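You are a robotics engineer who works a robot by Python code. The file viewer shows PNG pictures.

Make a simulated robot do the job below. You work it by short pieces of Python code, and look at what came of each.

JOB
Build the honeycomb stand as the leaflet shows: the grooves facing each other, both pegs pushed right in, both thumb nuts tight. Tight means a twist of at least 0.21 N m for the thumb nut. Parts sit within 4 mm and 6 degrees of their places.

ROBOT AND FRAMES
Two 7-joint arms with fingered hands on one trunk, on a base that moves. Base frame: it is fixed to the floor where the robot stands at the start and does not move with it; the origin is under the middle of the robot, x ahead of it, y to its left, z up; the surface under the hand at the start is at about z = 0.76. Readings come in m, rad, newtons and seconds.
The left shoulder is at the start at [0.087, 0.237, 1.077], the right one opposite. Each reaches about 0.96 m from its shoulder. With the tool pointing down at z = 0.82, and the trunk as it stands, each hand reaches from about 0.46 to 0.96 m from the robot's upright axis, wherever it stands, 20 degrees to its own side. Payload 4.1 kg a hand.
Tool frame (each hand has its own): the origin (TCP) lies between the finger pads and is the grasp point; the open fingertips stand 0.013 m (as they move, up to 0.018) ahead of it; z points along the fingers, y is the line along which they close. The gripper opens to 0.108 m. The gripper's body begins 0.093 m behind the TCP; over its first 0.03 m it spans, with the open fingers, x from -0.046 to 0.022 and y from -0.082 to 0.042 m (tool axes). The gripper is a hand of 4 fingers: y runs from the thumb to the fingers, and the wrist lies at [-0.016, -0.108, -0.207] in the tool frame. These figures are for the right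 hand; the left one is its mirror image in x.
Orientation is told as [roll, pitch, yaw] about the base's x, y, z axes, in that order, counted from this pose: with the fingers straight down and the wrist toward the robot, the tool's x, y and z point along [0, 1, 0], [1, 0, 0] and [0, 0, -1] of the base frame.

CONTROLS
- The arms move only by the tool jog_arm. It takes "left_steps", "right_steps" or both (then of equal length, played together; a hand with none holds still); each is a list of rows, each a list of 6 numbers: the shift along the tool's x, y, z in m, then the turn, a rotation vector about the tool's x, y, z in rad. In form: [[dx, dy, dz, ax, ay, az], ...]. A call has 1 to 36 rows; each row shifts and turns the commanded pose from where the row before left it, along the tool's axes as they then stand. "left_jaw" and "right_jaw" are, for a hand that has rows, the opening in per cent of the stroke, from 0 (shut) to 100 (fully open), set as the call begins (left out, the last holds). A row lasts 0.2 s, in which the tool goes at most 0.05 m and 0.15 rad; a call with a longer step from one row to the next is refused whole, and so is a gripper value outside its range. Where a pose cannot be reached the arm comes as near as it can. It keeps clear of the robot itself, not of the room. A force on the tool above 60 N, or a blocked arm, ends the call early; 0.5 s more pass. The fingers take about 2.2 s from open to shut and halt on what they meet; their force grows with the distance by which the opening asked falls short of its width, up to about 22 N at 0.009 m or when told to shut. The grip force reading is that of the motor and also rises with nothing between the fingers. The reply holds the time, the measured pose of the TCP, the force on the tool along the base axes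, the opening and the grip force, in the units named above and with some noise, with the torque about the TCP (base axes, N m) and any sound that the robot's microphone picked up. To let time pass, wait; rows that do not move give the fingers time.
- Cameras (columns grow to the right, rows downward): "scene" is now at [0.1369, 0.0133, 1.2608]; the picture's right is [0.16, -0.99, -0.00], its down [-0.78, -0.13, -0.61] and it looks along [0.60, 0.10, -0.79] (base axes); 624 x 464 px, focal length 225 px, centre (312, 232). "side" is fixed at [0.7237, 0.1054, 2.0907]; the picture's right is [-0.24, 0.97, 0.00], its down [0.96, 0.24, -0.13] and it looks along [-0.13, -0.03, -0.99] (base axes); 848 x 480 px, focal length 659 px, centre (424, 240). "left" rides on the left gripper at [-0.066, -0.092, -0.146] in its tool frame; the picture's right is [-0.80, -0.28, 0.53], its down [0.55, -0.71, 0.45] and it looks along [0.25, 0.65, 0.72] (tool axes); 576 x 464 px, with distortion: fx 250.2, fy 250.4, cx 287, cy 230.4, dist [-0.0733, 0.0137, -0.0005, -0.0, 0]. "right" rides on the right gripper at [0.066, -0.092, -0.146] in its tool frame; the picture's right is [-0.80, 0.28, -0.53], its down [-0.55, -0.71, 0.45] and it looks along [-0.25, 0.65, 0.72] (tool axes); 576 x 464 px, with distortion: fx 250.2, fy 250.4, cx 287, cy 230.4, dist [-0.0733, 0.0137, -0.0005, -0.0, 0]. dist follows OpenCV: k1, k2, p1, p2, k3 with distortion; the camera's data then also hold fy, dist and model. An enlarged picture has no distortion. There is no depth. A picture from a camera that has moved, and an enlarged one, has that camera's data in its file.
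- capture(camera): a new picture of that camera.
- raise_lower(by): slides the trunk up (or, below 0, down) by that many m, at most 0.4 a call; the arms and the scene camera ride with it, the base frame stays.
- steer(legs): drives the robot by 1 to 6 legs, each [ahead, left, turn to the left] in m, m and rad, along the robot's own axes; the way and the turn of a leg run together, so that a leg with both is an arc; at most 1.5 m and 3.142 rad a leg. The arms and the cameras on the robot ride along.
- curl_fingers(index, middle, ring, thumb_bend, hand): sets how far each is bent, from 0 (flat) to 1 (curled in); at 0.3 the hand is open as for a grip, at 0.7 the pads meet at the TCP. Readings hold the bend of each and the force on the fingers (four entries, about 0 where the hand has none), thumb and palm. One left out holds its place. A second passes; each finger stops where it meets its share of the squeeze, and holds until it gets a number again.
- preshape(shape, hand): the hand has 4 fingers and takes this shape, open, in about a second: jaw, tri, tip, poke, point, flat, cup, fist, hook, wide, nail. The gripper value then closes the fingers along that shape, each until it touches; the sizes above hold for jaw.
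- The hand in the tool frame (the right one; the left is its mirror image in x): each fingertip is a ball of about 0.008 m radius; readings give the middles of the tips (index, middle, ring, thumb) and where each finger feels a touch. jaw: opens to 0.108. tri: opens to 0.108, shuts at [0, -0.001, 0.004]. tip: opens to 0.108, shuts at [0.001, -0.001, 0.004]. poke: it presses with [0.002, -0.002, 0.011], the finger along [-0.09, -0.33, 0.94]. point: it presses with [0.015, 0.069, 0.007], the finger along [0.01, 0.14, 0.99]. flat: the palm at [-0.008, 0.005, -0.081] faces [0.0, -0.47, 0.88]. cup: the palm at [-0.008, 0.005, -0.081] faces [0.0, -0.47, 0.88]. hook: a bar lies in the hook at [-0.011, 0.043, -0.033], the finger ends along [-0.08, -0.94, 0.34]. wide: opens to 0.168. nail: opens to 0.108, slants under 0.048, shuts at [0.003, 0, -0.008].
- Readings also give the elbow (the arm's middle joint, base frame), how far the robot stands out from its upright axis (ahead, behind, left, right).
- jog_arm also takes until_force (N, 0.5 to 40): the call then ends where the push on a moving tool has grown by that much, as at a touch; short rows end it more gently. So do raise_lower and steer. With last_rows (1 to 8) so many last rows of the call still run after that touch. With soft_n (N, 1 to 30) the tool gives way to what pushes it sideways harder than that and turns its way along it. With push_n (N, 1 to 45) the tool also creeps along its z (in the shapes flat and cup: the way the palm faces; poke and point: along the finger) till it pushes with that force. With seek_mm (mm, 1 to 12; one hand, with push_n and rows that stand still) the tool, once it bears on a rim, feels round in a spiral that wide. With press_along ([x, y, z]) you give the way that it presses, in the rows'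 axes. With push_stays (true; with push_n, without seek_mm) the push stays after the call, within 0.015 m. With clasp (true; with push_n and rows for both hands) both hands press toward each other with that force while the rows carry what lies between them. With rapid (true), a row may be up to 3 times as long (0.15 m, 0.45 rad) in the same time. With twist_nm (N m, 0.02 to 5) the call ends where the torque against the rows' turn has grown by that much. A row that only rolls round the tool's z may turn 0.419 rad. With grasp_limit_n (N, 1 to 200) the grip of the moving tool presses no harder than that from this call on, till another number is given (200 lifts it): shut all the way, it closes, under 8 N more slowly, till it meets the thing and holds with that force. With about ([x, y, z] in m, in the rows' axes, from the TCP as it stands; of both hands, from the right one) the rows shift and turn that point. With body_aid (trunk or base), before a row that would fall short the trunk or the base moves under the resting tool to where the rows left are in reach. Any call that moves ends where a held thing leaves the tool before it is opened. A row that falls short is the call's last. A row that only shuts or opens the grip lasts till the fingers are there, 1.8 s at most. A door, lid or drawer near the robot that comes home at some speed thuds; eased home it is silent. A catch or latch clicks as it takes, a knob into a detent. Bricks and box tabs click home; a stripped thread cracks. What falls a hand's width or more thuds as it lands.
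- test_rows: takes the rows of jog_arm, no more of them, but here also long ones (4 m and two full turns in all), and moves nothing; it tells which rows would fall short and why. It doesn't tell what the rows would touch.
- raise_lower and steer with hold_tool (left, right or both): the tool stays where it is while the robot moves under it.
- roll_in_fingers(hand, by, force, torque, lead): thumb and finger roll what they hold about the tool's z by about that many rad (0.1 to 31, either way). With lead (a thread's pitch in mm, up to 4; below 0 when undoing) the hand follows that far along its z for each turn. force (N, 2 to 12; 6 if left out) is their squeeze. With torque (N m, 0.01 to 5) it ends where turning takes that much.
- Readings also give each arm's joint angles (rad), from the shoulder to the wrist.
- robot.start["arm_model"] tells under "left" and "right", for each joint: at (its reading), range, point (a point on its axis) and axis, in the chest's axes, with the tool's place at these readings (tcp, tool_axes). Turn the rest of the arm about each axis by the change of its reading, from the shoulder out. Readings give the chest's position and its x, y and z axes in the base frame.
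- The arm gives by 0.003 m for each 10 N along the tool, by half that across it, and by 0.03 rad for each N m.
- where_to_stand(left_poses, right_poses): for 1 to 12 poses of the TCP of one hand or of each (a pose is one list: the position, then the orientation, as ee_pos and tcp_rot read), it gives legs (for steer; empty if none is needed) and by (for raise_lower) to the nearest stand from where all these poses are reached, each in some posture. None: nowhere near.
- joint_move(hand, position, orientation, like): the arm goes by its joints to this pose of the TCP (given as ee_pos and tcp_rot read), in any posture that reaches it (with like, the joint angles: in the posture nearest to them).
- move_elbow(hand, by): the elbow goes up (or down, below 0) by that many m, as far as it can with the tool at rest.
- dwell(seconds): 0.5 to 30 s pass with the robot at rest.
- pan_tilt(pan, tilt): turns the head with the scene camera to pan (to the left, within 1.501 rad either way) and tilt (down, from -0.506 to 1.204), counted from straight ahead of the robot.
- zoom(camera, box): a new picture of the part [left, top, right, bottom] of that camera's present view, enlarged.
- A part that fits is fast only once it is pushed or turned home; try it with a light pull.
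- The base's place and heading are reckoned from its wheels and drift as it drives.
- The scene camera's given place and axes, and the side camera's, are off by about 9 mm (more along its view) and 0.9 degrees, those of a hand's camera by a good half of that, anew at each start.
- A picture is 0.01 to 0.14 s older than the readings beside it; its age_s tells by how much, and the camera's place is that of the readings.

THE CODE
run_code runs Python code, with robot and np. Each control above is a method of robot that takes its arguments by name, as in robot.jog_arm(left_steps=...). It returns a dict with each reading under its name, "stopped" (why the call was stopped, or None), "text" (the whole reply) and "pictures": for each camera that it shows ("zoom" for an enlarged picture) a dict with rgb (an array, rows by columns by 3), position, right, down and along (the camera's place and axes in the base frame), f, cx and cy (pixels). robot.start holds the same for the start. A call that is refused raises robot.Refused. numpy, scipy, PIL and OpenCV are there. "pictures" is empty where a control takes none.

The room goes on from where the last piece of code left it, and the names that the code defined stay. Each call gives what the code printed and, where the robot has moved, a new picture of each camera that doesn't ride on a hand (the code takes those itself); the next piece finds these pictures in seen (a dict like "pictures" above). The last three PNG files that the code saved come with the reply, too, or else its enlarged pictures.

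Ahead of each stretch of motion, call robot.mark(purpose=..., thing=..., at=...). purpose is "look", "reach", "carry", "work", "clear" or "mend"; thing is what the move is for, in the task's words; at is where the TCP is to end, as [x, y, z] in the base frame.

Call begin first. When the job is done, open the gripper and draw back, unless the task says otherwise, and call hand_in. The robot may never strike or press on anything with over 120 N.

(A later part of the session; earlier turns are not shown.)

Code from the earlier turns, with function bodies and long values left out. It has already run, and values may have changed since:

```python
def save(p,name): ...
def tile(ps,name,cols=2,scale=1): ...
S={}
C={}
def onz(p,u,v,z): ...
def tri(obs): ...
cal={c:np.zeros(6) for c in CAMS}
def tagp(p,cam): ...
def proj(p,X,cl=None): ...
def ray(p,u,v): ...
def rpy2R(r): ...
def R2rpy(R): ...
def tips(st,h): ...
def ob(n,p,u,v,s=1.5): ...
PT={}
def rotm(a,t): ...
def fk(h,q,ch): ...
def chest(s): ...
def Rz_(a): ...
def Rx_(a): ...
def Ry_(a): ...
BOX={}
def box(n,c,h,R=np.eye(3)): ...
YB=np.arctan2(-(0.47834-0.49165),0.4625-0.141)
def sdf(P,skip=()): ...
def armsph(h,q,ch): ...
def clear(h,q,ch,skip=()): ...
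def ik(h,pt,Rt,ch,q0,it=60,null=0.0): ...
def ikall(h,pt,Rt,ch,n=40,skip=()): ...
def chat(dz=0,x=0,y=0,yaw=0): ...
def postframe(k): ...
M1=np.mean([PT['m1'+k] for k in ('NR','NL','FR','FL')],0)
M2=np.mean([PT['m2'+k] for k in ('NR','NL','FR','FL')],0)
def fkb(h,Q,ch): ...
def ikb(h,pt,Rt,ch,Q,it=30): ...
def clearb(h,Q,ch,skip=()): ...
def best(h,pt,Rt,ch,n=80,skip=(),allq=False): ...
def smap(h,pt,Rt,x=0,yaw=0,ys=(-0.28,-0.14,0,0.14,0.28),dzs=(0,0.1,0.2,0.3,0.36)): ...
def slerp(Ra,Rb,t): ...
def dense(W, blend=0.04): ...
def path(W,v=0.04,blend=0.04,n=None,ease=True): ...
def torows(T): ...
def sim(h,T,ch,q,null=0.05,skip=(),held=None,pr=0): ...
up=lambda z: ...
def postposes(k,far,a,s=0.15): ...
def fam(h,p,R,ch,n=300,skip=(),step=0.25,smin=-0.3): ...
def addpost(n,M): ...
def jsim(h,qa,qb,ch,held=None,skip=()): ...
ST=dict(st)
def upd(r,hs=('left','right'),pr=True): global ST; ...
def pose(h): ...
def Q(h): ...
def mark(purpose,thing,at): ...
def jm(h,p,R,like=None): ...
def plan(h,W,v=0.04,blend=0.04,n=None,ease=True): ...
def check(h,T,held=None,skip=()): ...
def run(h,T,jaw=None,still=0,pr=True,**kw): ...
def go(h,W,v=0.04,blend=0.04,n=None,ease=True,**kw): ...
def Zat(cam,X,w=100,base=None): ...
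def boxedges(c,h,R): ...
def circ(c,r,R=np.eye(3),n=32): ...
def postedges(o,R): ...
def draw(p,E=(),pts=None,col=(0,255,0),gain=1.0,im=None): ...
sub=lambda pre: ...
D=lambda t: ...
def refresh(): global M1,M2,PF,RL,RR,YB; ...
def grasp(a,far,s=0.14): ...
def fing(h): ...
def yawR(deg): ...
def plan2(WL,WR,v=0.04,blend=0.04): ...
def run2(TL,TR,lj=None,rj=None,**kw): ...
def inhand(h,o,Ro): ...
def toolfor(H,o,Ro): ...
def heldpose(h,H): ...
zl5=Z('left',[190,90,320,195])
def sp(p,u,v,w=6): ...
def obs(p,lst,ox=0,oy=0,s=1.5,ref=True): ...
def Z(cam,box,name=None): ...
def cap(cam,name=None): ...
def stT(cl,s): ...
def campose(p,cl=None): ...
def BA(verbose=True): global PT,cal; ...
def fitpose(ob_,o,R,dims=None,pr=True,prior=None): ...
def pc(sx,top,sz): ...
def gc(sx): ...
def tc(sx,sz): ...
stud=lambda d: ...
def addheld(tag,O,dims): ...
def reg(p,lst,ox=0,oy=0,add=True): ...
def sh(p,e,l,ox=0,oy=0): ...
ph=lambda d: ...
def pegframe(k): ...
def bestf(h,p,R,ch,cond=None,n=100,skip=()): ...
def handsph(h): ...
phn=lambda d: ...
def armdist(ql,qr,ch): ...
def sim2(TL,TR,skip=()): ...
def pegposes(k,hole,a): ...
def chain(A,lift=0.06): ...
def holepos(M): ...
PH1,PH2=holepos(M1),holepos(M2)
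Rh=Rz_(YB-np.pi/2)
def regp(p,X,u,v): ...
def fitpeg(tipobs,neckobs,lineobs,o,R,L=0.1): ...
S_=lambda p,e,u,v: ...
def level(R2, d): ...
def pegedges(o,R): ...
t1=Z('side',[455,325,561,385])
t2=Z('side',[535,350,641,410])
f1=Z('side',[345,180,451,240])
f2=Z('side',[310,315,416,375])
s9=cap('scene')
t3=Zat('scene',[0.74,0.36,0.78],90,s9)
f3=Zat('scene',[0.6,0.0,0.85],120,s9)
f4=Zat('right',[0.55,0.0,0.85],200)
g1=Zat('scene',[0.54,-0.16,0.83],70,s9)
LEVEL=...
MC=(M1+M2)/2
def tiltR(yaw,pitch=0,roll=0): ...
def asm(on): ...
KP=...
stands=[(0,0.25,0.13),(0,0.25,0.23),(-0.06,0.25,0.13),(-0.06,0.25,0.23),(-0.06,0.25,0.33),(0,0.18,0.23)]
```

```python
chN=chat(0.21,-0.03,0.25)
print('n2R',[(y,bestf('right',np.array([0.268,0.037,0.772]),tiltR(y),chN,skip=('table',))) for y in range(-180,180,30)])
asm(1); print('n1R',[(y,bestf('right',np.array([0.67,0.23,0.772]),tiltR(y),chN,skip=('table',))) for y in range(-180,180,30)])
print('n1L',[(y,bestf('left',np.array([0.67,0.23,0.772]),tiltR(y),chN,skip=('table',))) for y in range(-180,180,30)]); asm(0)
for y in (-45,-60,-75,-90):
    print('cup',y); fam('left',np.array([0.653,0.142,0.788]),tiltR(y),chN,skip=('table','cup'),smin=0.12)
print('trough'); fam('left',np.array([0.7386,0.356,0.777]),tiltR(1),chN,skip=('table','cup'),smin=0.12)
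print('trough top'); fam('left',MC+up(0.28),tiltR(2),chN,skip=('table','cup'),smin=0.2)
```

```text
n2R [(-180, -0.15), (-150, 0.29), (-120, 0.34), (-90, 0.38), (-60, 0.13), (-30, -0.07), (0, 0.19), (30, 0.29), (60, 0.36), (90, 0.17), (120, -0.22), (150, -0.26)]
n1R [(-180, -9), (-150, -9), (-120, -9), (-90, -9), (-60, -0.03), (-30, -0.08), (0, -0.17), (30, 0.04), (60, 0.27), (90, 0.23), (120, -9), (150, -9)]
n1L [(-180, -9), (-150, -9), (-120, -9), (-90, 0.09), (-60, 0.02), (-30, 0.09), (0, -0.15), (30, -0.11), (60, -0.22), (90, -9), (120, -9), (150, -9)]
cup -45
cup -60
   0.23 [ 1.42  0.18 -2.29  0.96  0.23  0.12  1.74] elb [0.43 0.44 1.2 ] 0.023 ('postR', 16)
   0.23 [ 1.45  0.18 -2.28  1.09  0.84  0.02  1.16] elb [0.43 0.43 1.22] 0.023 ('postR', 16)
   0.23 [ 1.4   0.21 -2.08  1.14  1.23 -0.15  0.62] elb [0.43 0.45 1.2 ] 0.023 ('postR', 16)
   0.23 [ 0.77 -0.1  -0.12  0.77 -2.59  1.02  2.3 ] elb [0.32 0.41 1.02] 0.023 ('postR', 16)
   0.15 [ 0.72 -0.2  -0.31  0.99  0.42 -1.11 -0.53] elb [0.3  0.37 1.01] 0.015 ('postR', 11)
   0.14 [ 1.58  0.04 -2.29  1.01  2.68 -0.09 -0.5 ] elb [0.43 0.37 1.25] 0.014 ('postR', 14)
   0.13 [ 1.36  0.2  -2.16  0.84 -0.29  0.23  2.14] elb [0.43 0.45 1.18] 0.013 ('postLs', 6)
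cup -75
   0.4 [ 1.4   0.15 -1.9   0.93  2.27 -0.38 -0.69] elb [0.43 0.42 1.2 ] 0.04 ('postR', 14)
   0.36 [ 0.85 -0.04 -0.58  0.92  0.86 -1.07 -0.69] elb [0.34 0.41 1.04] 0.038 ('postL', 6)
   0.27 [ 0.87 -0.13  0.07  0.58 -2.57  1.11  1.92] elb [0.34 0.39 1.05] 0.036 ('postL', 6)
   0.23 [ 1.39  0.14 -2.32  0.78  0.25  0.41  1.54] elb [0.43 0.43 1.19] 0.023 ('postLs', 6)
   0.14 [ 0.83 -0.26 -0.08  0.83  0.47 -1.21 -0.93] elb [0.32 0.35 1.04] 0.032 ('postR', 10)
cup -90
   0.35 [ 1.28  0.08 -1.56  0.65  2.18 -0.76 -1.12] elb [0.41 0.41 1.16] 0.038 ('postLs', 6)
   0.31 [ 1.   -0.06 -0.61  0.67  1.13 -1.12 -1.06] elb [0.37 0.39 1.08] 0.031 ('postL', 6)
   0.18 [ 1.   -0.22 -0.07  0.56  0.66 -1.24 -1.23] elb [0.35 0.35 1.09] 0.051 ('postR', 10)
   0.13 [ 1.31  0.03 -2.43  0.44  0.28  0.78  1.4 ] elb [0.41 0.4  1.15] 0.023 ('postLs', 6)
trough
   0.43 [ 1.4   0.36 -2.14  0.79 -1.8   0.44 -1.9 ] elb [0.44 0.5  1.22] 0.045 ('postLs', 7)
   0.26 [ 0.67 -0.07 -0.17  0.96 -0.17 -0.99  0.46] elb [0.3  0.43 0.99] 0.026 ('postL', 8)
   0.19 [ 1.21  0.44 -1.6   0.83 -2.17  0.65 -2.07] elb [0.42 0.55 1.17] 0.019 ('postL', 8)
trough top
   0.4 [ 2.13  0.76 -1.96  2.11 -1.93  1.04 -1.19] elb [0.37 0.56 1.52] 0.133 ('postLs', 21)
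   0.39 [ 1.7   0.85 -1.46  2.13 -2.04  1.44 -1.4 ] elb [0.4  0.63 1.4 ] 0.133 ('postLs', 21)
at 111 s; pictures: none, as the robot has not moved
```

```python
CUP=np.array([0.6527,0.1422,0.787]); TRC=np.array([0.7386,0.356,0.777])
def chainL(yc=-75,yp=-30):
    a=[(CUP+up(0.07),tiltR(yc)),(CUP,tiltR(yc))]
    b=[(CUP,tiltR(yc)),(CUP+up(0.08),tiltR(yc)),(np.array([0.60,0.27,0.875]),tiltR((yc+yp)/2)),(MC+up(0.06),tiltR(yp)),(MC+up(0.022),tiltR(yp))]
    c=[b[-1],(MC+up(0.08),tiltR(yp)),(TRC+up(0.08),tiltR(1)),(TRC,tiltR(1))]
    d=[c[-1],(TRC+up(0.1),tiltR(1)),(np.array([0.6,0.32,1.09]),tiltR(2)),(MC+up(0.29),tiltR(2)),(MC+up(0.07),tiltR(2))]
    return [path(x,v=0.05,blend=0.02,ease=False) for x in (a,b,c,d)]
res=[]
for x,y,dz in ((-0.02,0.25,0.21),(-0.02,0.19,0.21),(-0.02,0.19,0.14),(0,0.15,0.21)):
    ch=chat(dz,x,y); Ts=chainL()
    s_,Qs=best('left',*Ts[0][0],ch,300,('table','cup'),allq=True); keep=[]
    for sc_,q in zip(s_,Qs):
        if sc_>0.15 and all(np.abs(q-k).max()>0.6 for k in keep): keep.append(q)
    for q0 in keep[:5]:
        q=q0; inf=[]
        for T in Ts:
            q,i=sim('left',T,ch,q,null=0,skip=('table','cup')); inf.append((len(i['bad']),i['clear'][:3],i['margin']))
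        print(x,y,dz,q0.round(1),inf,q.round(1))
```

```text
-0.02 0.25 0.21 [ 1.5  0.3 -2.1  1.  -0.3  0.4  1.9] [(0, (-0.004, 'postLs', 6), 0.47), (0, (-0.049, 'postL', 14), 0.09), (0, (-0.043, 'postL', 14), 0.06), (0, (0.006, 'postL', 9), 0.05)] [ 1.8  0.4 -2.5  2.2  0.4 -1.1  2.8]
-0.02 0.25 0.21 [ 1.6  0.2 -2.1  1.2  2.5 -0.3 -0.7] [(0, (0.041, 'postR', 14), 0.36), (4, (-0.06, 'postL', 13), 0.1), (9, (-0.073, 'postL', 13), 0.1), (15, (-0.045, 'wall', 21), 0.1)] [ 1.4  0.1 -2.4  0.2  2.8 -1.1  0.2]
-0.02 0.25 0.21 [ 0.8 -0.1 -0.4  1.2  0.7 -1.3 -0.6] [(0, (0.039, 'postR', 14), 0.3), (0, (-0.025, 'body', 5), 0.3), (0, (-0.025, 'body', 5), 0.32), (5, (-0.054, 'body', 5), 0.07)] [ 0.1 -0.1 -0.6  2.  -0.4 -1.6  0.5]
-0.02 0.25 0.21 [ 1.4  0.3 -1.7  1.3  1.7 -0.5 -0.2] [(0, (-0.002, 'postLs', 6), 0.64), (0, (-0.03, 'postLs', 10), 0.36), (0, (-0.046, 'postL', 10), 0.3), (0, (-0.04, 'postL', 8), 0.03)] [ 1.   0.7 -1.6  2.2  0.3 -1.6  1.9]
-0.02 0.25 0.21 [ 1.6  0.2 -2.3  1.1  0.4  0.3  1.5] [(0, (0.031, 'postLs', 6), 0.22), (0, (-0.032, 'postL', 11), 0.22), (0, (-0.033, 'postL', 11), 0.33), (0, (-0.02, 'postL', 8), 0.04)] [ 1.7  0.5 -2.4  2.2  0.4 -1.2  2.7]
-0.02 0.19 0.21 [ 1.4  0.4 -2.   1.1 -0.4  0.4  1.9] [(0, (-0.002, 'postLs', 6), 0.55), (0, (-0.049, 'postL', 14), 0.07), (0, (-0.04, 'postL', 14), 0.1), (1, (0.002, 'postL', 9), 0.02)] [ 1.8  0.6 -2.5  2.3  0.2 -1.1  2.7]
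-0.02 0.19 0.21 [ 1.6  0.4 -2.   1.3  2.3 -0.3 -0.6] [(0, (0.037, 'postR', 14), 0.55), (4, (-0.071, 'postL', 13), 0.11), (9, (-0.067, 'postL', 13), 0.11), (8, (-0.009, 'wall', 21), 0.06)] [ 1.7  0.7 -2.4  2.3  0.3 -1.2  2.6]
-0.02 0.19 0.21 [ 0.8  0.1 -0.5  1.3  0.8 -1.3 -0.6] [(0, (0.038, 'postR', 14), 0.44), (0, (0.01, 'postL', 13), 0.36), (0, (0.009, 'postL', 13), 0.31), (5, (-0.106, 'body', 5), 0.08)] [ 0.  -0.3 -0.3  2.1 -0.4 -1.6  0.2]
-0.02 0.19 0.21 [ 0.8 -0.  -0.1  1.  -2.5  1.4  2.1] [(0, (0.039, 'postL', 7), 0.37), (0, (-0.046, 'postL', 14), 0.09), (6, (-0.056, 'postL', 10), 0.03), (15, (-0.047, 'postL', 9), 0.03)] [-0.1 -0.1  0.2  2.2 -2.8  1.5  2.9]
-0.02 0.19 0.21 [ 1.3  0.5 -1.7  1.4  1.6 -0.5 -0.2] [(0, (0.002, 'postLs', 6), 0.78), (0, (-0.018, 'postLs', 10), 0.32), (0, (-0.052, 'postL', 8), 0.26), (1, (-0.052, 'postL', 8), 0.03)] [ 0.6  0.7 -1.2  2.3  0.2 -1.6  1.5]
-0.02 0.19 0.14 [ 1.6  0.5 -2.1  1.2 -0.3  0.4  1.9] [(0, (-0.002, 'postLs', 6), 0.47), (0, (-0.049, 'postL', 14), 0.05), (0, (-0.037, 'postL', 14), 0.08), (3, (0.002, 'postL', 9), 0.02)] [ 1.9  0.7 -2.5  2.4  0.3 -1.   2.7]
-0.02 0.19 0.14 [ 1.7  0.4 -2.   1.4  2.4 -0.3 -0.6] [(0, (0.036, 'postR', 14), 0.45), (4, (-0.07, 'postL', 13), 0.14), (9, (-0.065, 'postL', 13), 0.14), (5, (-0.008, 'wall', 21), 0.05)] [ 1.8  0.8 -2.4  2.4  0.4 -1.2  2.5]
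-0.02 0.19 0.14 [ 0.8 -0.  -0.3  1.4  0.7 -1.5 -0.6] [(0, (0.037, 'postR', 14), 0.38), (0, (0.006, 'body', 5), 0.19), (0, (0.006, 'body', 5), 0.14), (8, (0.003, 'body', 5), 0.11)] [ 0.2 -0.  -0.5  2.2 -0.3 -1.9  0.5]
-0.02 0.19 0.14 [ 0.8 -0.   0.   1.1 -2.5  1.5  2.1] [(0, (0.042, 'postL', 6), 0.31), (0, (-0.045, 'postL', 14), 0.06), (6, (-0.055, 'postL', 10), 0.05), (15, (-0.043, 'postL', 8), 0.05)] [ 0.1 -0.   0.3  2.3 -2.8  1.7  3. ]
-0.02 0.19 0.14 [ 1.5  0.5 -1.7  1.5  1.7 -0.5 -0.2] [(0, (-0.005, 'postLs', 6), 0.83), (0, (-0.024, 'postLs', 10), 0.19), (0, (-0.041, 'postL', 10), 0.13), (3, (-0.036, 'postL', 8), 0.04)] [ 0.9  0.8 -1.3  2.4  0.4 -1.7  1.7]
0 0.15 0.21 [ 1.4  0.6 -1.9  1.2 -0.7  0.4  2. ] [(0, (-0.009, 'postLs', 6), 0.67), (0, (-0.045, 'postL', 14), 0.07), (0, (-0.042, 'postL', 14), 0.05), (4, (0.009, 'postL', 9), 0.03)] [ 1.6  0.8 -2.5  2.3  0.2 -1.2  2.6]
0 0.15 0.21 [ 0.7  0.  -0.1  1.1 -2.4  1.5  2.1] [(0, (0.048, 'postL', 7), 0.41), (0, (-0.049, 'postL', 14), 0.16), (5, (-0.064, 'postL', 9), 0.03), (15, (-0.063, 'postL', 9), 0.03)] [-0.1 -0.1  0.3  2.3 -2.8  1.5  2.9]
0 0.15 0.21 [ 0.6  0.  -0.3  1.4  0.7 -1.5 -0.7] [(0, (0.037, 'postR', 10), 0.41), (0, (0.002, 'body', 5), 0.3), (0, (0.001, 'body', 5), 0.24), (5, (-0.11, 'body', 5), 0.07)] [-0.  -0.3 -0.3  2.2 -0.4 -1.6  0.1]
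0 0.15 0.21 [ 1.5  0.5 -2.2  1.3  0.   0.3  1.6] [(0, (0.032, 'postLs', 6), 0.37), (0, (-0.03, 'postL', 11), 0.33), (0, (-0.029, 'postL', 11), 0.26), (4, (-0.008, 'postLs', 8), 0.07)] [ 1.4  0.9 -2.2  2.3  0.2 -1.3  2.3]
0 0.15 0.21 [ 1.6  0.5 -2.   1.5  2.1 -0.2 -0.4] [(0, (0.03, 'postR', 14), 0.52), (4, (-0.053, 'postL', 13), 0.09), (9, (-0.074, 'postL', 13), 0.1), (15, (-0.001, 'wall', 21), 0.1)] [ 1.8  0.5 -2.5  1.7  1.6 -0.4  1.4]
at 111 s; pictures: none, as the robot has not moved
```

```python
def chainL(yc=-75,yp=0,zh=1.0):
    H=lambda p:np.array([p[0],p[1],zh])
    a=[(H(CUP),tiltR(yc)),(CUP,tiltR(yc))]
    b=[(CUP,tiltR(yc)),(H(CUP),tiltR(yc)),(np.array([0.58,0.29,zh]),tiltR((yc+yp)/2)),(H(MC),tiltR(yp)),(MC+up(0.022),tiltR(yp))]
    c=[b[-1],(H(MC),tiltR(yp)),(H(TRC),tiltR(1)),(TRC,tiltR(1))]
    d=[c[-1],(H(TRC),tiltR(1)),(np.array([0.6,0.32,1.1]),tiltR(2)),(MC+up(0.29),tiltR(2)),(MC+up(0.07),tiltR(2))]
    return [path(x,v=0.05,blend=0.04,ease=False) for x in (a,b,c,d)]
for x,y,dz in ((-0.02,0.25,0.21),(-0.02,0.17,0.21),(-0.02,0.09,0.21)):
    ch=chat(dz,x,y); Ts=chainL()
    s_,Qs=best('left',*Ts[0][-1],ch,400,('table','cup'),allq=True); keep=[]
    for sc_,q in zip(s_,Qs):
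        if sc_>0.15 and q[2]<-1.2 and all(np.abs(q-k).max()>0.6 for k in keep): keep.append(q)
    for q0 in keep[:5]:
        q=q0; inf=[]
        for T in Ts[1:]:
            q,i=sim('left',T,ch,q,null=0,skip=('table','cup')); inf.append((len(i['bad']),i['clear'],i['margin']))
        print(x,y,dz,q0.round(1),inf,q.round(1))
    print('trough'); fam('left',TRC,tiltR(1),ch,skip=('table','cup'),smin=0.2)
```

```text
-0.02 0.25 0.21 [ 1.4  0.2 -1.9  1.   2.2 -0.3 -0.6] [(9, (0.02, 'postR', 16, 16), 0.07), (10, (-0.001, 'body', 4, 4), 0.07), (0, (0.002, 'postL', 9, 0), 0.05)] [ 1.8  0.4 -2.5  2.2  0.4 -1.1  2.8]
-0.02 0.25 0.21 [ 1.4  0.2 -2.3  0.9  0.3  0.3  1.5] [(0, (0.027, 'postLs', 6, 0), 0.13), (0, (-0.002, 'postL', 9, 13), 0.14), (0, (-0.002, 'postL', 9, 0), 0.04)] [ 1.7  0.5 -2.4  2.2  0.4 -1.2  2.7]
trough
   0.46 [ 1.4   0.38 -2.1   0.86 -1.91  0.47 -1.82] elb [0.45 0.51 1.22] 0.046 ('wall', 21)
   0.28 [ 0.64 -0.12 -0.1   1.   -0.22 -1.01  0.41] elb [0.3  0.41 0.99] 0.034 ('postL', 8)
-0.02 0.17 0.21 [ 1.4  0.4 -1.9  1.2  2.1 -0.3 -0.6] [(9, (0.033, 'postR', 14, 1), 0.14), (0, (-0.048, 'postL', 8, 13), 0.05), (1, (-0.048, 'postL', 8, 0), 0.02)] [ 1.7  0.7 -2.5  2.3  0.2 -1.1  2.7]
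-0.02 0.17 0.21 [ 1.4  0.3 -2.3  1.1  0.3  0.3  1.3] [(0, (0.038, 'postLs', 14, 8), 0.06), (0, (-0.013, 'postLs', 8, 13), 0.07), (2, (-0.013, 'postLs', 8, 0), 0.04)] [ 1.6  0.8 -2.3  2.3  0.2 -1.2  2.5]
trough
   0.37 [ 1.41  0.5  -2.2   0.92 -1.87  0.35 -1.84] elb [0.44 0.48 1.24] 0.046 ('wall', 21)
   0.37 [ 0.6  -0.03 -0.01  1.09 -0.12 -1.03  0.25] elb [0.29 0.37 0.98] 0.046 ('wall', 21)
-0.02 0.09 0.21 [ 1.4  0.5 -1.9  1.2  2.4 -0.3 -0.9] [(9, (-0.012, 'postLs', 15, 12), 0.08), (14, (-0.031, 'postLs', 15, 4), 0.08), (16, (0.009, 'wall', 21, 4), 0.08)] [ 1.7  0.8 -2.5  1.7  1.7 -0.2  1.1]
-0.02 0.09 0.21 [ 1.3  0.5 -2.2  1.1  0.   0.4  1.4] [(0, (0.036, 'postLs', 14, 8), 0.03), (0, (-0.015, 'postL', 9, 13), 0.05), (2, (-0.015, 'postL', 9, 0), 0.02)] [ 1.6  1.  -2.5  2.3  0.1 -1.   2.5]
-0.02 0.09 0.21 [ 1.4  0.5 -2.4  1.2  0.7  0.3  1. ] [(0, (0.049, 'postR', 16, 0), 0.03), (0, (-0.037, 'postLs', 8, 13), 0.04), (3, (-0.037, 'postLs', 8, 0), 0.03)] [ 1.3  1.1 -2.1  2.3  0.1 -1.2  2.1]
-0.02 0.09 0.21 [ 1.6  0.3 -2.4  1.  -2.7 -0.5 -1.7] [(0, (0.049, 'postR', 16, 0), 0.03), (0, (0.046, 'wall', 21, 10), 0.1), (0, (0.046, 'wall', 21, 0), 0.15)] [ 1.7  0.9 -2.2  2.2 -2.7  1.  -0.9]
trough
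   0.46 [ 0.57  0.11 -0.02  1.12  0.04 -1.03  0.18] elb [0.29 0.35 0.98] 0.046 ('wall', 21)
   0.39 [ 1.36  0.64 -2.18  0.91 -1.75  0.25 -2.09] elb [0.43 0.45 1.23] 0.046 ('postLs', 8)
   0.26 [ 0.7  -0.15  0.53  1.06 -0.25 -1.   -0.19] elb [0.31 0.26 1.  ] 0.046 ('wall', 21)
   0.24 [ 1.41 -0.16  2.23  0.94 -0.98 -0.58 -1.02] elb [0.42 0.21 1.18] 0.037 ('postRs', 6)
at 111 s; pictures: none, as the robot has not moved
```

```python
BARC=(PT['barh1']+PT['barh2'])/2
for x,y,dz in ((-0.02,0.25,0.21),(-0.02,0.19,0.21),(0.0,0.19,0.23)):
  ch=chat(dz,x,y)
  for j3 in (-2.1,-2.35):
   qt,ok=ik('left',TRC,tiltR(1),ch,[1.4,0.42,j3,0.88,-1.85,0.42,-1.83])
   for yc in (-60,-75):
    Ts=chainL(yc); q=qt; inf=[]
    for T in (Ts[2][::-1],Ts[1][::-1]):
        q,i=sim('left',T,ch,q,null=0,skip=('table','cup')); inf.append((len(i['bad']),i['clear'],i['margin']))
    q2,i=sim('left',Ts[3],ch,qt,null=0,skip=('table','cup'))
    print(x,y,dz,yc,qt.round(1),'cup',q.round(1),inf,'| tr',len(i['bad']),i['clear'],i['margin'],q2.round(1))
```

```text
-0.02 0.25 0.21 -60 [ 1.4  0.4 -2.1  0.9 -1.9  0.5 -1.8] cup [ 1.6 -0.  -2.5  0.9 -2.7 -0.2 -1.2] [(0, (0.046, 'wall', 21, 0), 0.36), (0, (0.022, 'postR', 16, 12), 0.07)] | tr 0 (0.046, 'wall', 21, 0) 0.37 [ 1.8  0.4 -2.1  2.  -2.4  1.1 -0.8]
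-0.02 0.25 0.21 -75 [ 1.4  0.4 -2.1  0.9 -1.9  0.5 -1.8] cup [ 1.6 -0.1 -2.5  0.7 -2.7 -0.5 -1.4] [(0, (0.046, 'wall', 21, 0), 0.36), (0, (0.049, 'postR', 16, 14), 0.04)] | tr 0 (0.046, 'wall', 21, 0) 0.37 [ 1.8  0.4 -2.1  2.  -2.4  1.1 -0.8]
-0.02 0.25 0.21 -60 [ 1.5  0.3 -2.3  0.9 -1.8  0.4 -1.8] cup [ 1.6 -0.  -2.4  0.9 -2.8 -0.2 -1.2] [(0, (0.046, 'wall', 21, 0), 0.3), (0, (0.022, 'postR', 16, 12), 0.07)] | tr 0 (0.046, 'wall', 21, 0) 0.31 [ 1.8  0.4 -2.2  2.  -2.4  1.  -0.7]
-0.02 0.25 0.21 -75 [ 1.5  0.3 -2.3  0.9 -1.8  0.4 -1.8] cup [ 1.6 -0.1 -2.5  0.7 -2.7 -0.5 -1.4] [(0, (0.046, 'wall', 21, 0), 0.3), (0, (0.049, 'postR', 16, 14), 0.07)] | tr 0 (0.046, 'wall', 21, 0) 0.31 [ 1.8  0.4 -2.2  2.  -2.4  1.  -0.7]
-0.02 0.19 0.21 -60 [ 1.4  0.5 -2.1  0.9 -1.9  0.4 -1.8] cup [ 1.6  0.1 -2.4  1.  -2.7 -0.2 -1.4] [(0, (0.046, 'wall', 21, 0), 0.25), (0, (0.022, 'postR', 16, 12), 0.07)] | tr 0 (0.046, 'wall', 21, 0) 0.29 [ 1.7  0.6 -2.1  2.1 -2.5  1.1 -0.8]
-0.02 0.19 0.21 -75 [ 1.4  0.5 -2.1  0.9 -1.9  0.4 -1.8] cup [ 1.6  0.1 -2.5  0.8 -2.6 -0.5 -1.6] [(0, (0.046, 'wall', 21, 0), 0.25), (0, (0.049, 'postR', 16, 14), 0.04)] | tr 0 (0.046, 'wall', 21, 0) 0.29 [ 1.7  0.6 -2.1  2.1 -2.5  1.1 -0.8]
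-0.02 0.19 0.21 -60 [ 1.4  0.4 -2.3  0.9 -1.8  0.3 -1.8] cup [ 1.6  0.1 -2.5  1.  -2.5 -0.2 -1.5] [(0, (0.046, 'wall', 21, 0), 0.24), (0, (0.022, 'postR', 16, 12), 0.06)] | tr 0 (0.046, 'wall', 21, 0) 0.27 [ 1.8  0.5 -2.2  2.1 -2.5  1.1 -0.7]
-0.02 0.19 0.21 -75 [ 1.4  0.4 -2.3  0.9 -1.8  0.3 -1.8] cup [ 1.6  0.1 -2.4  0.9 -2.8 -0.4 -1.5] [(0, (0.046, 'wall', 21, 0), 0.24), (0, (0.049, 'postR', 16, 14), 0.07)] | tr 0 (0.046, 'wall', 21, 0) 0.27 [ 1.8  0.5 -2.2  2.1 -2.5  1.1 -0.7]
0.0 0.19 0.23 -60 [ 1.4  0.5 -2.2  1.  -2.1  0.4 -1.6] cup [ 1.6  0.1 -2.4  1.  -2.5 -0.2 -1.6] [(0, (0.046, 'wall', 21, 0), 0.19), (0, (0.022, 'postR', 16, 12), 0.08)] | tr 0 (0.046, 'wall', 21, 0) 0.23 [ 1.7  0.6 -2.2  2.1 -2.6  1.2 -0.8]
0.0 0.19 0.23 -75 [ 1.4  0.5 -2.2  1.  -2.1  0.4 -1.6] cup [ 1.6  0.1 -2.4  0.9 -2.7 -0.4 -1.6] [(0, (0.046, 'wall', 21, 0), 0.19), (0, (0.049, 'postR', 16, 14), 0.12)] | tr 0 (0.046, 'wall', 21, 0) 0.23 [ 1.7  0.6 -2.2  2.1 -2.6  1.2 -0.8]
0.0 0.19 0.23 -60 [ 1.4  0.4 -2.3  1.  -2.   0.3 -1.6] cup [ 1.6  0.1 -2.4  1.  -2.7 -0.1 -1.4] [(0, (0.046, 'wall', 21, 0), 0.2), (0, (0.022, 'postR', 16, 12), 0.15)] | tr 0 (0.046, 'wall', 21, 0) 0.22 [ 1.7  0.5 -2.2  2.1 -2.6  1.1 -0.7]
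0.0 0.19 0.23 -75 [ 1.4  0.4 -2.3  1.  -2.   0.3 -1.6] cup [ 1.5  0.1 -2.3  0.9 -2.8 -0.4 -1.5] [(0, (0.046, 'wall', 21, 0), 0.2), (0, (0.049, 'postR', 16, 14), 0.02)] | tr 0 (0.046, 'wall', 21, 0) 0.22 [ 1.7  0.5 -2.2  2.1 -2.6  1.1 -0.7]
at 111 s; pictures: none, as the robot has not moved
```

```python
dv=np.array([0.17,-0.105,0]); ddz=0.085; ch=chest(ST); chN=(ch[0]+dv+up(ddz),ch[1])
qt,ok=ik('left',TRC,tiltR(1),chN,[1.4,0.45,-2.15,0.95,-1.95,0.42,-1.75]); Ts=chainL(-75); q=qt
for T in (Ts[2][::-1],Ts[1][::-1]): q,i=sim('left',T,chN,q,null=0,skip=('table','cup'))
qc=q.copy(); print(qc.round(2))
p,R=pose('left'); FING=True
for zs,ze in ((0.95,1.1),(1.1,1.1),(1.15,1.2),(1.0,1.2)):
    qe,i=sim('left',path([(CUP,tiltR(-75)),(np.array([CUP[0],CUP[1],ze]),tiltR(-75))]),chN,qc,null=0,skip=('table','cup'))
    for s_ in ([0.30,0.46,zs],[0.33,0.38,zs]):
        qs,i2=sim('left',path([(p,R),(p+[-0.03,0,0.05],R),(np.array(s_),tiltR(-80))]),ch,Q('left'),null=0)
        print(zs,ze,s_,i['margin'],i2['bad'],i2['clear'],qs.round(1),qe.round(1),jsim('left',qs,qe,ch))
FING=False
```

```text
[ 1.62  0.06 -2.51  0.86 -2.55 -0.45 -1.63]
0.95 1.1 [0.3, 0.46, 0.95] 0.03 [] (-0.021, 'base', 26, 0) [ 1.9  1.2 -2.4  2.1 -0.3  0.2  1.6] [ 2.3  0.3 -2.5  1.3 -2.5 -0.6 -1.4] {'clear': (-0.029, 'postL', 27, np.float64(0.25)), 'dev': np.float64(0.111), 'lo': array([0.3 , 0.24, 0.94]), 'hi': array([0.51, 0.47, 1.05]), 'held': 9}
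0.95 1.1 [0.33, 0.38, 0.95] 0.03 [] (-0.021, 'base', 26, 0) [ 1.9  1.  -2.4  2.  -0.1  0.2  1.7] [ 2.3  0.3 -2.5  1.3 -2.5 -0.6 -1.4] {'clear': (0.006, 'postLs', 16, np.float64(0.38)), 'dev': np.float64(0.075), 'lo': array([0.33, 0.21, 0.95]), 'hi': array([0.51, 0.38, 1.05]), 'held': 9}
1.1 1.1 [0.3, 0.46, 1.1] 0.03 [] (-0.021, 'base', 26, 0) [ 2.4  1.3 -2.5  2.1 -0.3  0.5  1.9] [ 2.3  0.3 -2.5  1.3 -2.5 -0.6 -1.4] {'clear': (-0.011, 'postL', 25, np.float64(0.29)), 'dev': np.float64(0.171), 'lo': array([0.3 , 0.24, 1.01]), 'hi': array([0.55, 0.48, 1.14]), 'held': 9}
1.1 1.1 [0.33, 0.38, 1.1] 0.03 [] (-0.021, 'base', 26, 0) [ 2.3  1.1 -2.5  2.  -0.1  0.4  1.8] [ 2.3  0.3 -2.5  1.3 -2.5 -0.6 -1.4] {'clear': (0.013, 'postR', 25, np.float64(0.88)), 'dev': np.float64(0.136), 'lo': array([0.33, 0.22, 1.01]), 'hi': array([0.54, 0.4 , 1.13]), 'held': 9}
1.15 1.2 [0.3, 0.46, 1.15] 0.02 [] (-0.021, 'base', 26, 0) [ 2.5  1.3 -2.5  2.  -0.3  0.7  1.9] [ 2.4  0.3 -2.5  1.2 -2.6 -0.8 -1.2] {'clear': (0.031, 'postLs', 25, np.float64(0.25)), 'dev': np.float64(0.191), 'lo': array([0.3 , 0.23, 1.11]), 'hi': array([0.56, 0.49, 1.24]), 'held': 9}
1.15 1.2 [0.33, 0.38, 1.15] 0.02 [] (-0.021, 'base', 26, 0) [ 2.4  1.1 -2.5  2.  -0.1  0.6  1.9] [ 2.4  0.3 -2.5  1.2 -2.6 -0.8 -1.2] {'clear': (0.045, 'postRs', 25, np.float64(0.96)), 'dev': np.float64(0.149), 'lo': array([0.33, 0.21, 1.11]), 'hi': array([0.56, 0.4 , 1.23]), 'held': 9}
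1.0 1.2 [0.3, 0.46, 1.0] 0.02 [] (-0.021, 'base', 26, 0) [ 2.1  1.2 -2.5  2.1 -0.2  0.3  1.7] [ 2.4  0.3 -2.5  1.2 -2.6 -0.8 -1.2] {'clear': (-0.003, 'postL', 21, np.float64(0.38)), 'dev': np.float64(0.136), 'lo': array([0.3 , 0.23, 1.  ]), 'hi': array([0.53, 0.47, 1.15]), 'held': 9}
1.0 1.2 [0.33, 0.38, 1.0] 0.02 [] (-0.021, 'base', 26, 0) [ 2.1  1.  -2.4  2.1 -0.1  0.2  1.7] [ 2.4  0.3 -2.5  1.2 -2.6 -0.8 -1.2] {'clear': (0.015, 'postL', 27, np.float64(0.17)), 'dev': np.float64(0.096), 'lo': array([0.33, 0.2 , 1.  ]), 'hi': array([0.53, 0.39, 1.14]), 'held': 9}
at 111 s; pictures: none, as the robot has not moved
```

```python
for s_,e_,ye in (([0.28,0.47,0.90],[0.32,0.39,1.03],-50),([0.25,0.47,0.92],[0.30,0.39,1.03],-50),([0.25,0.47,0.92],[0.30,0.39,1.03],-30),([0.25,0.45,0.9],[0.28,0.38,1.03],-40)):
    FING=False
    e2=np.array(e_)+dv+up(ddz)
    Tc=path([(e2,tiltR(ye)),(np.array([0.62,0.19,1.02]),tiltR(-75)),(CUP+up(0.1),tiltR(-75)),(CUP,tiltR(-75))])
    qe,i=sim('left',Tc[::-1],chN,qc,null=0,skip=('table','cup')); qb,ib=sim('left',Tc,chN,qe,null=0,skip=('table','cup'))
    FING=True
    qs,i2=sim('left',path([(p,R),(p+[-0.04,0,0.04],R),(np.array(s_),tiltR(-85,15))]),ch,Q('left'),null=0,skip=('base',))
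    print(s_,e_,ye,ib,qb.round(1),'|',i2['bad'],i2['clear'],qs.round(1),qe.round(1),jsim('left',qs,qe,ch),[round(clear('left',qe,(ch[0]+up(ddz)+dv*t,ch[1]))[0],3) for t in (0,.5,.75,1)])
FING=False
```

```text
[0.28, 0.47, 0.9] [0.32, 0.39, 1.03] -50 {'n': 14, 'bad': [], 'clear': (0.049, 'postR', 16, 11), 'margin': 0.02, 'held': (9,)} [ 1.6  0.1 -2.5  0.9 -2.6 -0.4 -1.6] | [] (0.019, 'table', 25, 0) [ 1.7  1.3 -2.4  2.3 -0.5 -0.1  1.4] [ 2.5  0.7 -2.5  2.1 -2.2 -0.  -1.7] {'clear': (0.093, 'postL', 27, np.float64(0.25)), 'dev': np.float64(0.058), 'lo': array([0.28, 0.34, 0.9 ]), 'hi': array([0.33, 0.47, 1.03]), 'held': 9} [np.float64(0.114), np.float64(0.107), np.float64(0.105), np.float64(0.083)]
[0.25, 0.47, 0.92] [0.3, 0.39, 1.03] -50 {'n': 15, 'bad': [], 'clear': (0.049, 'postR', 16, 12), 'margin': 0.04, 'held': (9,)} [ 1.6  0.1 -2.5  0.9 -2.5 -0.5 -1.6] | [] (0.019, 'table', 25, 0) [ 1.8  1.3 -2.5  2.4 -0.5 -0.1  1.4] [ 2.5  0.8 -2.5  2.2 -2.2  0.  -1.7] {'clear': (0.109, 'postL', 24, np.float64(1.0)), 'dev': np.float64(0.058), 'lo': array([0.25, 0.35, 0.92]), 'hi': array([0.3 , 0.47, 1.03]), 'held': 9} [np.float64(0.129), np.float64(0.121), np.float64(0.109), np.float64(0.083)]
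[0.25, 0.47, 0.92] [0.3, 0.39, 1.03] -30 {'n': 16, 'bad': [], 'clear': (0.049, 'postR', 16, 13), 'margin': 0.04, 'held': (9,)} [ 1.6  0.1 -2.5  0.9 -2.5 -0.5 -1.6] | [] (0.019, 'table', 25, 0) [ 1.8  1.3 -2.5  2.4 -0.5 -0.1  1.4] [ 2.4  0.9 -2.3  2.2 -2.1  0.4 -1.5] {'clear': (0.096, 'postL', 24, np.float64(1.0)), 'dev': np.float64(0.065), 'lo': array([0.24, 0.36, 0.92]), 'hi': array([0.3 , 0.47, 1.03]), 'held': 9} [np.float64(0.118), np.float64(0.11), np.float64(0.116), np.float64(0.091)]
[0.25, 0.45, 0.9] [0.28, 0.38, 1.03] -40 {'n': 15, 'bad': [], 'clear': (0.049, 'postR', 16, 12), 'margin': 0.03, 'held': (9,)} [ 1.6  0.1 -2.5  0.9 -2.5 -0.5 -1.7] | [] (0.019, 'table', 25, 0) [ 1.8  1.2 -2.5  2.4 -0.4 -0.2  1.4] [ 2.4  0.9 -2.3  2.3 -2.1  0.3 -1.7] {'clear': (0.123, 'postL', 24, np.float64(1.0)), 'dev': np.float64(0.07), 'lo': array([0.22, 0.33, 0.9 ]), 'hi': array([0.28, 0.45, 1.03]), 'held': 9} [np.float64(0.143), np.float64(0.131), np.float64(0.107), np.float64(0.079)]
at 111 s; pictures: none, as the robot has not moved
```

```python
e_=np.array([0.32,0.39,1.03]); e2=e_+dv+up(ddz)
Tc=path([(e2,tiltR(-50)),(np.array([0.62,0.19,1.02]),tiltR(-75)),(CUP+up(0.1),tiltR(-75)),(CUP,tiltR(-75))])
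qe,i=sim('left',Tc[::-1],chN,qc,null=0,skip=('table','cup')); qe[2]=max(qe[2],-2.42)
mark('clear','peg',[0.28,0.47,0.90])
run('left',None,jaw=32,still=1)
p,R=pose('left'); go('left',[(p+[-0.04,0,0.04],R),(np.array([0.28,0.47,0.90]),tiltR(-85,15))],v=0.033,blend=0.02)
mark('reach','cup',CUP)
upd(robot.preshape(shape='tri',hand='left'),('left',),False)
FING=True; j=jsim('left',Q('left'),qe,chest(ST)); print(j); FING=False
if j['clear'][0]>0.06:
    jm('left',e_,tiltR(-50),qe)
    upd(robot.raise_lower(by=ddz))
    for h in ('left','right'): print(h,[round(clear(h,Q(h),(chest(ST)[0]+dv*t,chest(ST)[1]))[0],3) for t in (0,.25,.5,.75,1)])
```

```text
t 112.4 stopped: None
  left [0.3902, 0.4605, 0.795] [0.371, -0.003, -1.522] F [-6.1, -2.8, 0.8] T [0.02, 0.06, 0.18] w 0.0409 0.3 q [ 1.35  1.07 -2.06  1.83 -0.51 -0.02  1.32] elb [0.1977, 0.7956, 1.2037]
  | left joints allow a turn about the tool's z of: [4.712, -2.443]
t 115.0 stopped: None
  left [0.2811, 0.4718, 0.8985] [0.258, -0.029, -1.495] F [0.5, -0.5, -0.3] T [0.02, 0.02, 0.03] w 0.0371 0.0 q [ 1.72  1.28 -2.39  2.26 -0.44 -0.09  1.39] elb [0.1455, 0.8225, 1.3189]
  | left joints allow a turn about the tool's z of: [4.712, -0.873]
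{'clear': (0.092, 'postL', 27, np.float64(0.25)), 'dev': np.float64(0.04), 'lo': array([0.28, 0.31, 0.9 ]), 'hi': array([0.33, 0.47, 1.05]), 'held': 9}
t 119.4 stopped: None
  left [0.3197, 0.3903, 1.03] [0.004, 0.002, -0.874] F [-1.3, -0.5, -0.5] T [0.03, -0.02, 0.03] w 0.105 0.1 q [ 2.49  0.76 -2.5   2.15 -2.43  0.03 -1.41] elb [0.1336, 0.595, 1.5243]
t 121.0 stopped: None
  left [0.3207, 0.3909, 1.114] [0.001, 0.005, -0.872] F [0.5, 0.2, -0.2] T [-0.01, 0.01, -0.01] w 0.105 0.0 q [ 2.5   0.75 -2.52  2.14 -2.35  0.   -1.49] elb [0.1323, 0.5952, 1.6115]
  right [0.2703, -0.0904, 1.145] [0.002, -0.001, 1.138] F [-0.7, 0.5, 0.8] T [-0.01, -0.03, 0.0] w 0.0657 0.1 q [ 1.45  1.92 -1.66  1.94 -0.73  0.95  1.97] elb [-0.0749, -0.2968, 1.3997]
left [np.float64(0.156), np.float64(0.142), np.float64(0.138), np.float64(0.143), np.float64(0.136)]
right [np.float64(0.206), np.float64(0.186), np.float64(0.172), np.float64(0.166), np.float64(0.169)]
at 121 s; pictures: scene, side
```

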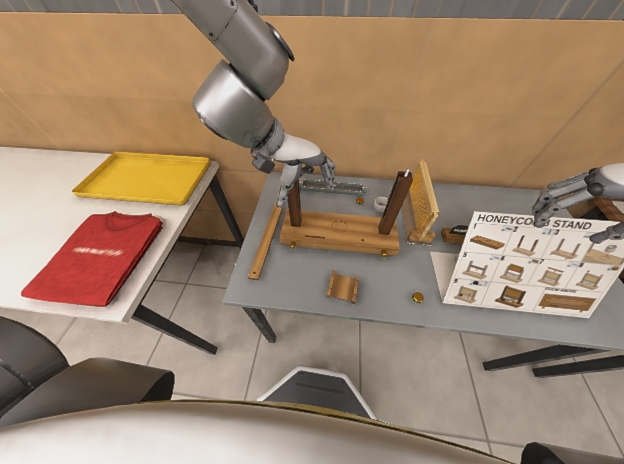

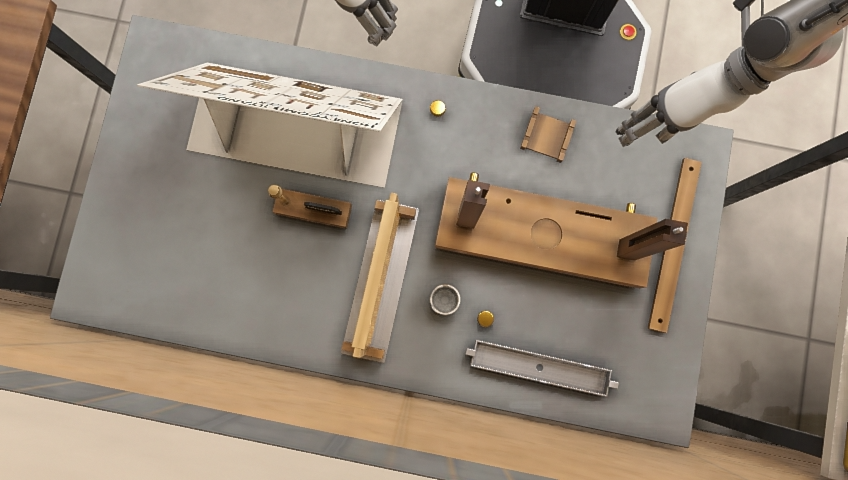

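```python
upd(robot.steer(legs=[[float(dv[0]),float(dv[1]),0]])); STAND=3; cal['st2']=np.zeros(3); print(ST['robot x, y, heading'],ST['chest position'])
sA=Z('side',[420,170,561,250]); sB=Z('side',[570,190,711,270])
base_pts={k:v for k,v in PT.items() if k in LEVEL[0]+['NLb','FLb','NRb','cup','nut1','nut2'] and not k.startswith('m')}
s7=cap('scene'); l7=cap('left'); r7=cap('right')
tile([draw(sA,pegedges(PH1,Rh)[:32],base_pts),draw(sB,pegedges(PH2,Rh)[:32],base_pts)],'a.png')
za=Zat('scene',PT['dh'],110,s7); zb=Zat('scene',PT['sFL'],110,s7); zc=Zat('scene',[0.72,0.28,0.78],110,s7); zd=Zat('left',PT['cup'],130,l7)
allp={**base_pts,**sub('T_'),**sub('F_'),**sub('bar')}
tile([draw(z,(),allp) for z in (za,zb,zc,zd,l7,r7)],'b.png',cols=3)
```

```text
t 123.2 stopped: None
  left [0.4907, 0.2826, 1.1146] [0.001, 0.005, -0.872] F [0.4, 0.3, 0.8] T [-0.02, -0.01, 0.01] w 0.105 0.1 q [ 2.5   0.75 -2.52  2.14 -2.35  0.   -1.49] elb [0.3044, 0.4899, 1.6099]
  right [0.4407, -0.1983, 1.1451] [0.002, -0.001, 1.138] F [0.3, -0.7, -0.1] T [0.03, -0.01, 0.0] w 0.0657 0.0 q [ 1.45  1.92 -1.66  1.94 -0.73  0.95  1.98] elb [0.0888, -0.4064, 1.4015]
[-0.0127, 0.1987, -0.006] [-0.0071, 0.1939, 1.2748]
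at 123 s; pictures: scene, side, a.png, b.png
```

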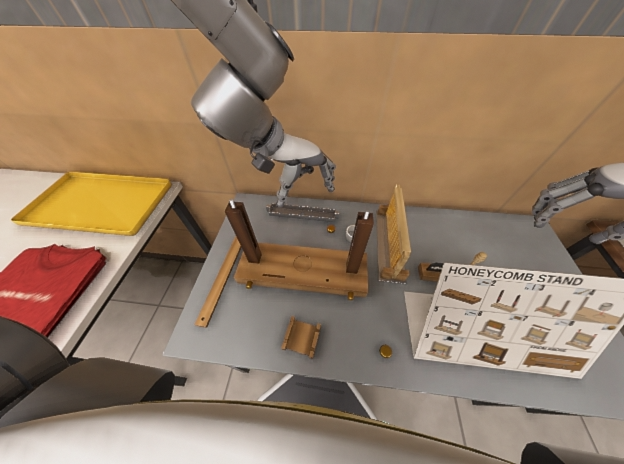

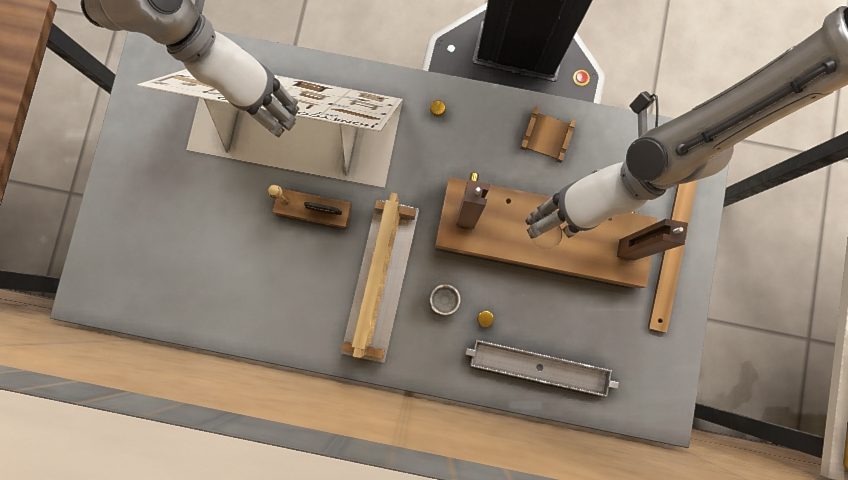

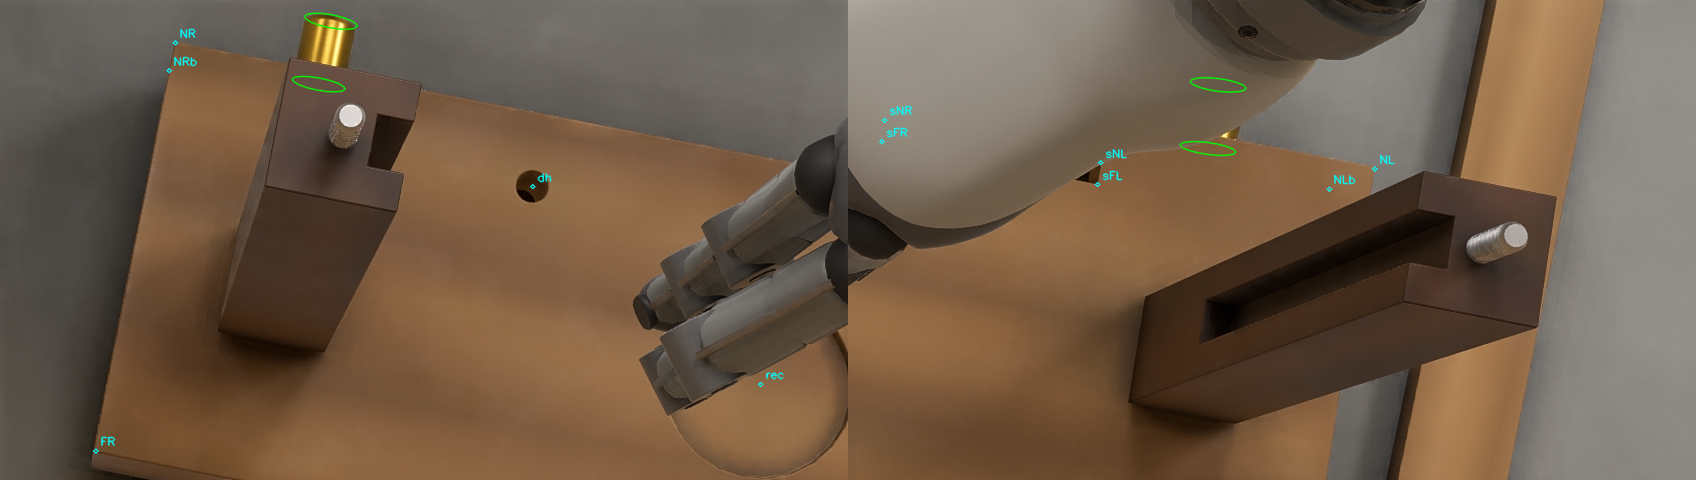

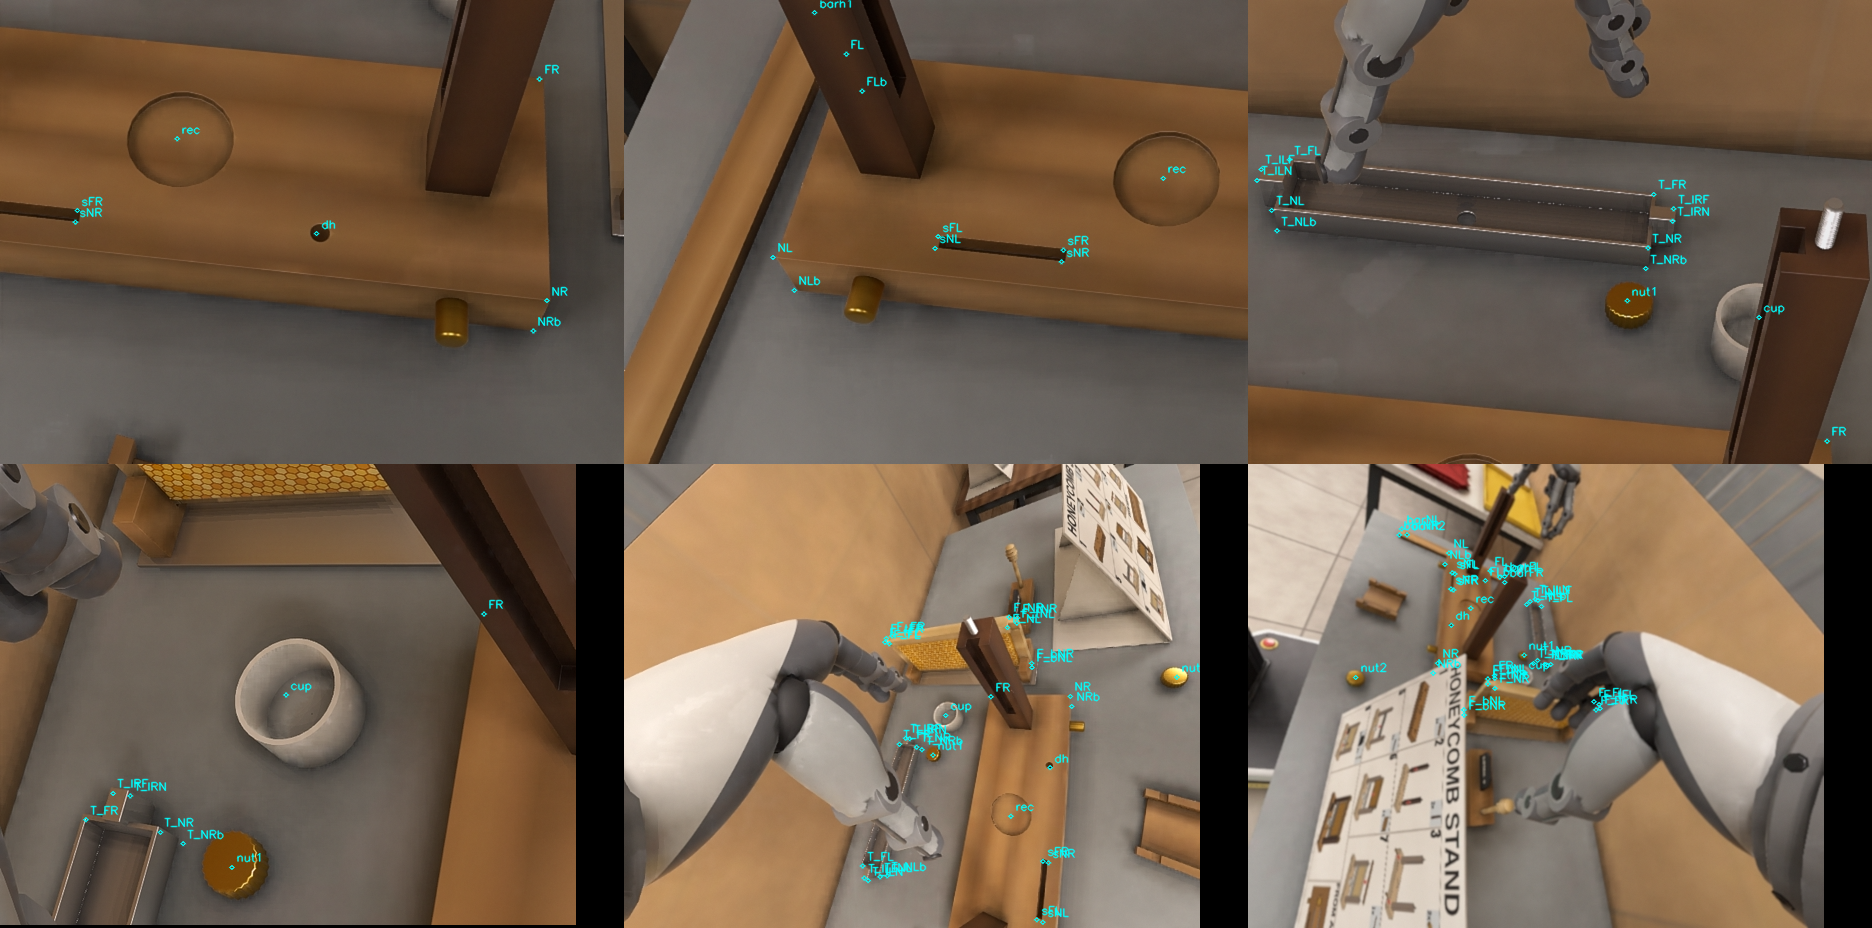

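```python
obs(za,[('FR',543,80),('NR',550,301),('NRb',536,331),('sFR',80,211)]); obs(za,[('dh',320,233.5),('rec',180.5,139.5)],ref=False)
obs(zb,[('NL',776,257),('NLb',797,290),('sNL',937,248),('sFR',1066,250)],624)
obs(zc,[('T_FR',1655,194),('T_NR',1650,247),('T_NL',1271,210)],1248,s=2); obs(zc,[('nut1',1629,300)],1248,s=2,ref=False)
obs(zd,[('cup',288.5,692)],0,464,2,False); obs(zd,[('T_FR',85,818),('T_NR',158,829)],0,464,2)
zr=Zat('left',PT['rec'],150,l7); zs1=Zat('left',M1+up(0.255),110,l7); zs2=Zat('scene',M1+up(0.255),52,s7); zs3=Zat('scene',M2+up(0.255),52,s7)
zs4=Zat('right',M1+up(0.255),70,r7); zs5=Zat('right',M2+up(0.255),50,r7)
tile([draw(z,gain=1.3) for z in (zr,zs1,zs2,zs3,zs4,zs5)],'a.png',cols=3)
```

```text
at 123 s; pictures: a.png
```

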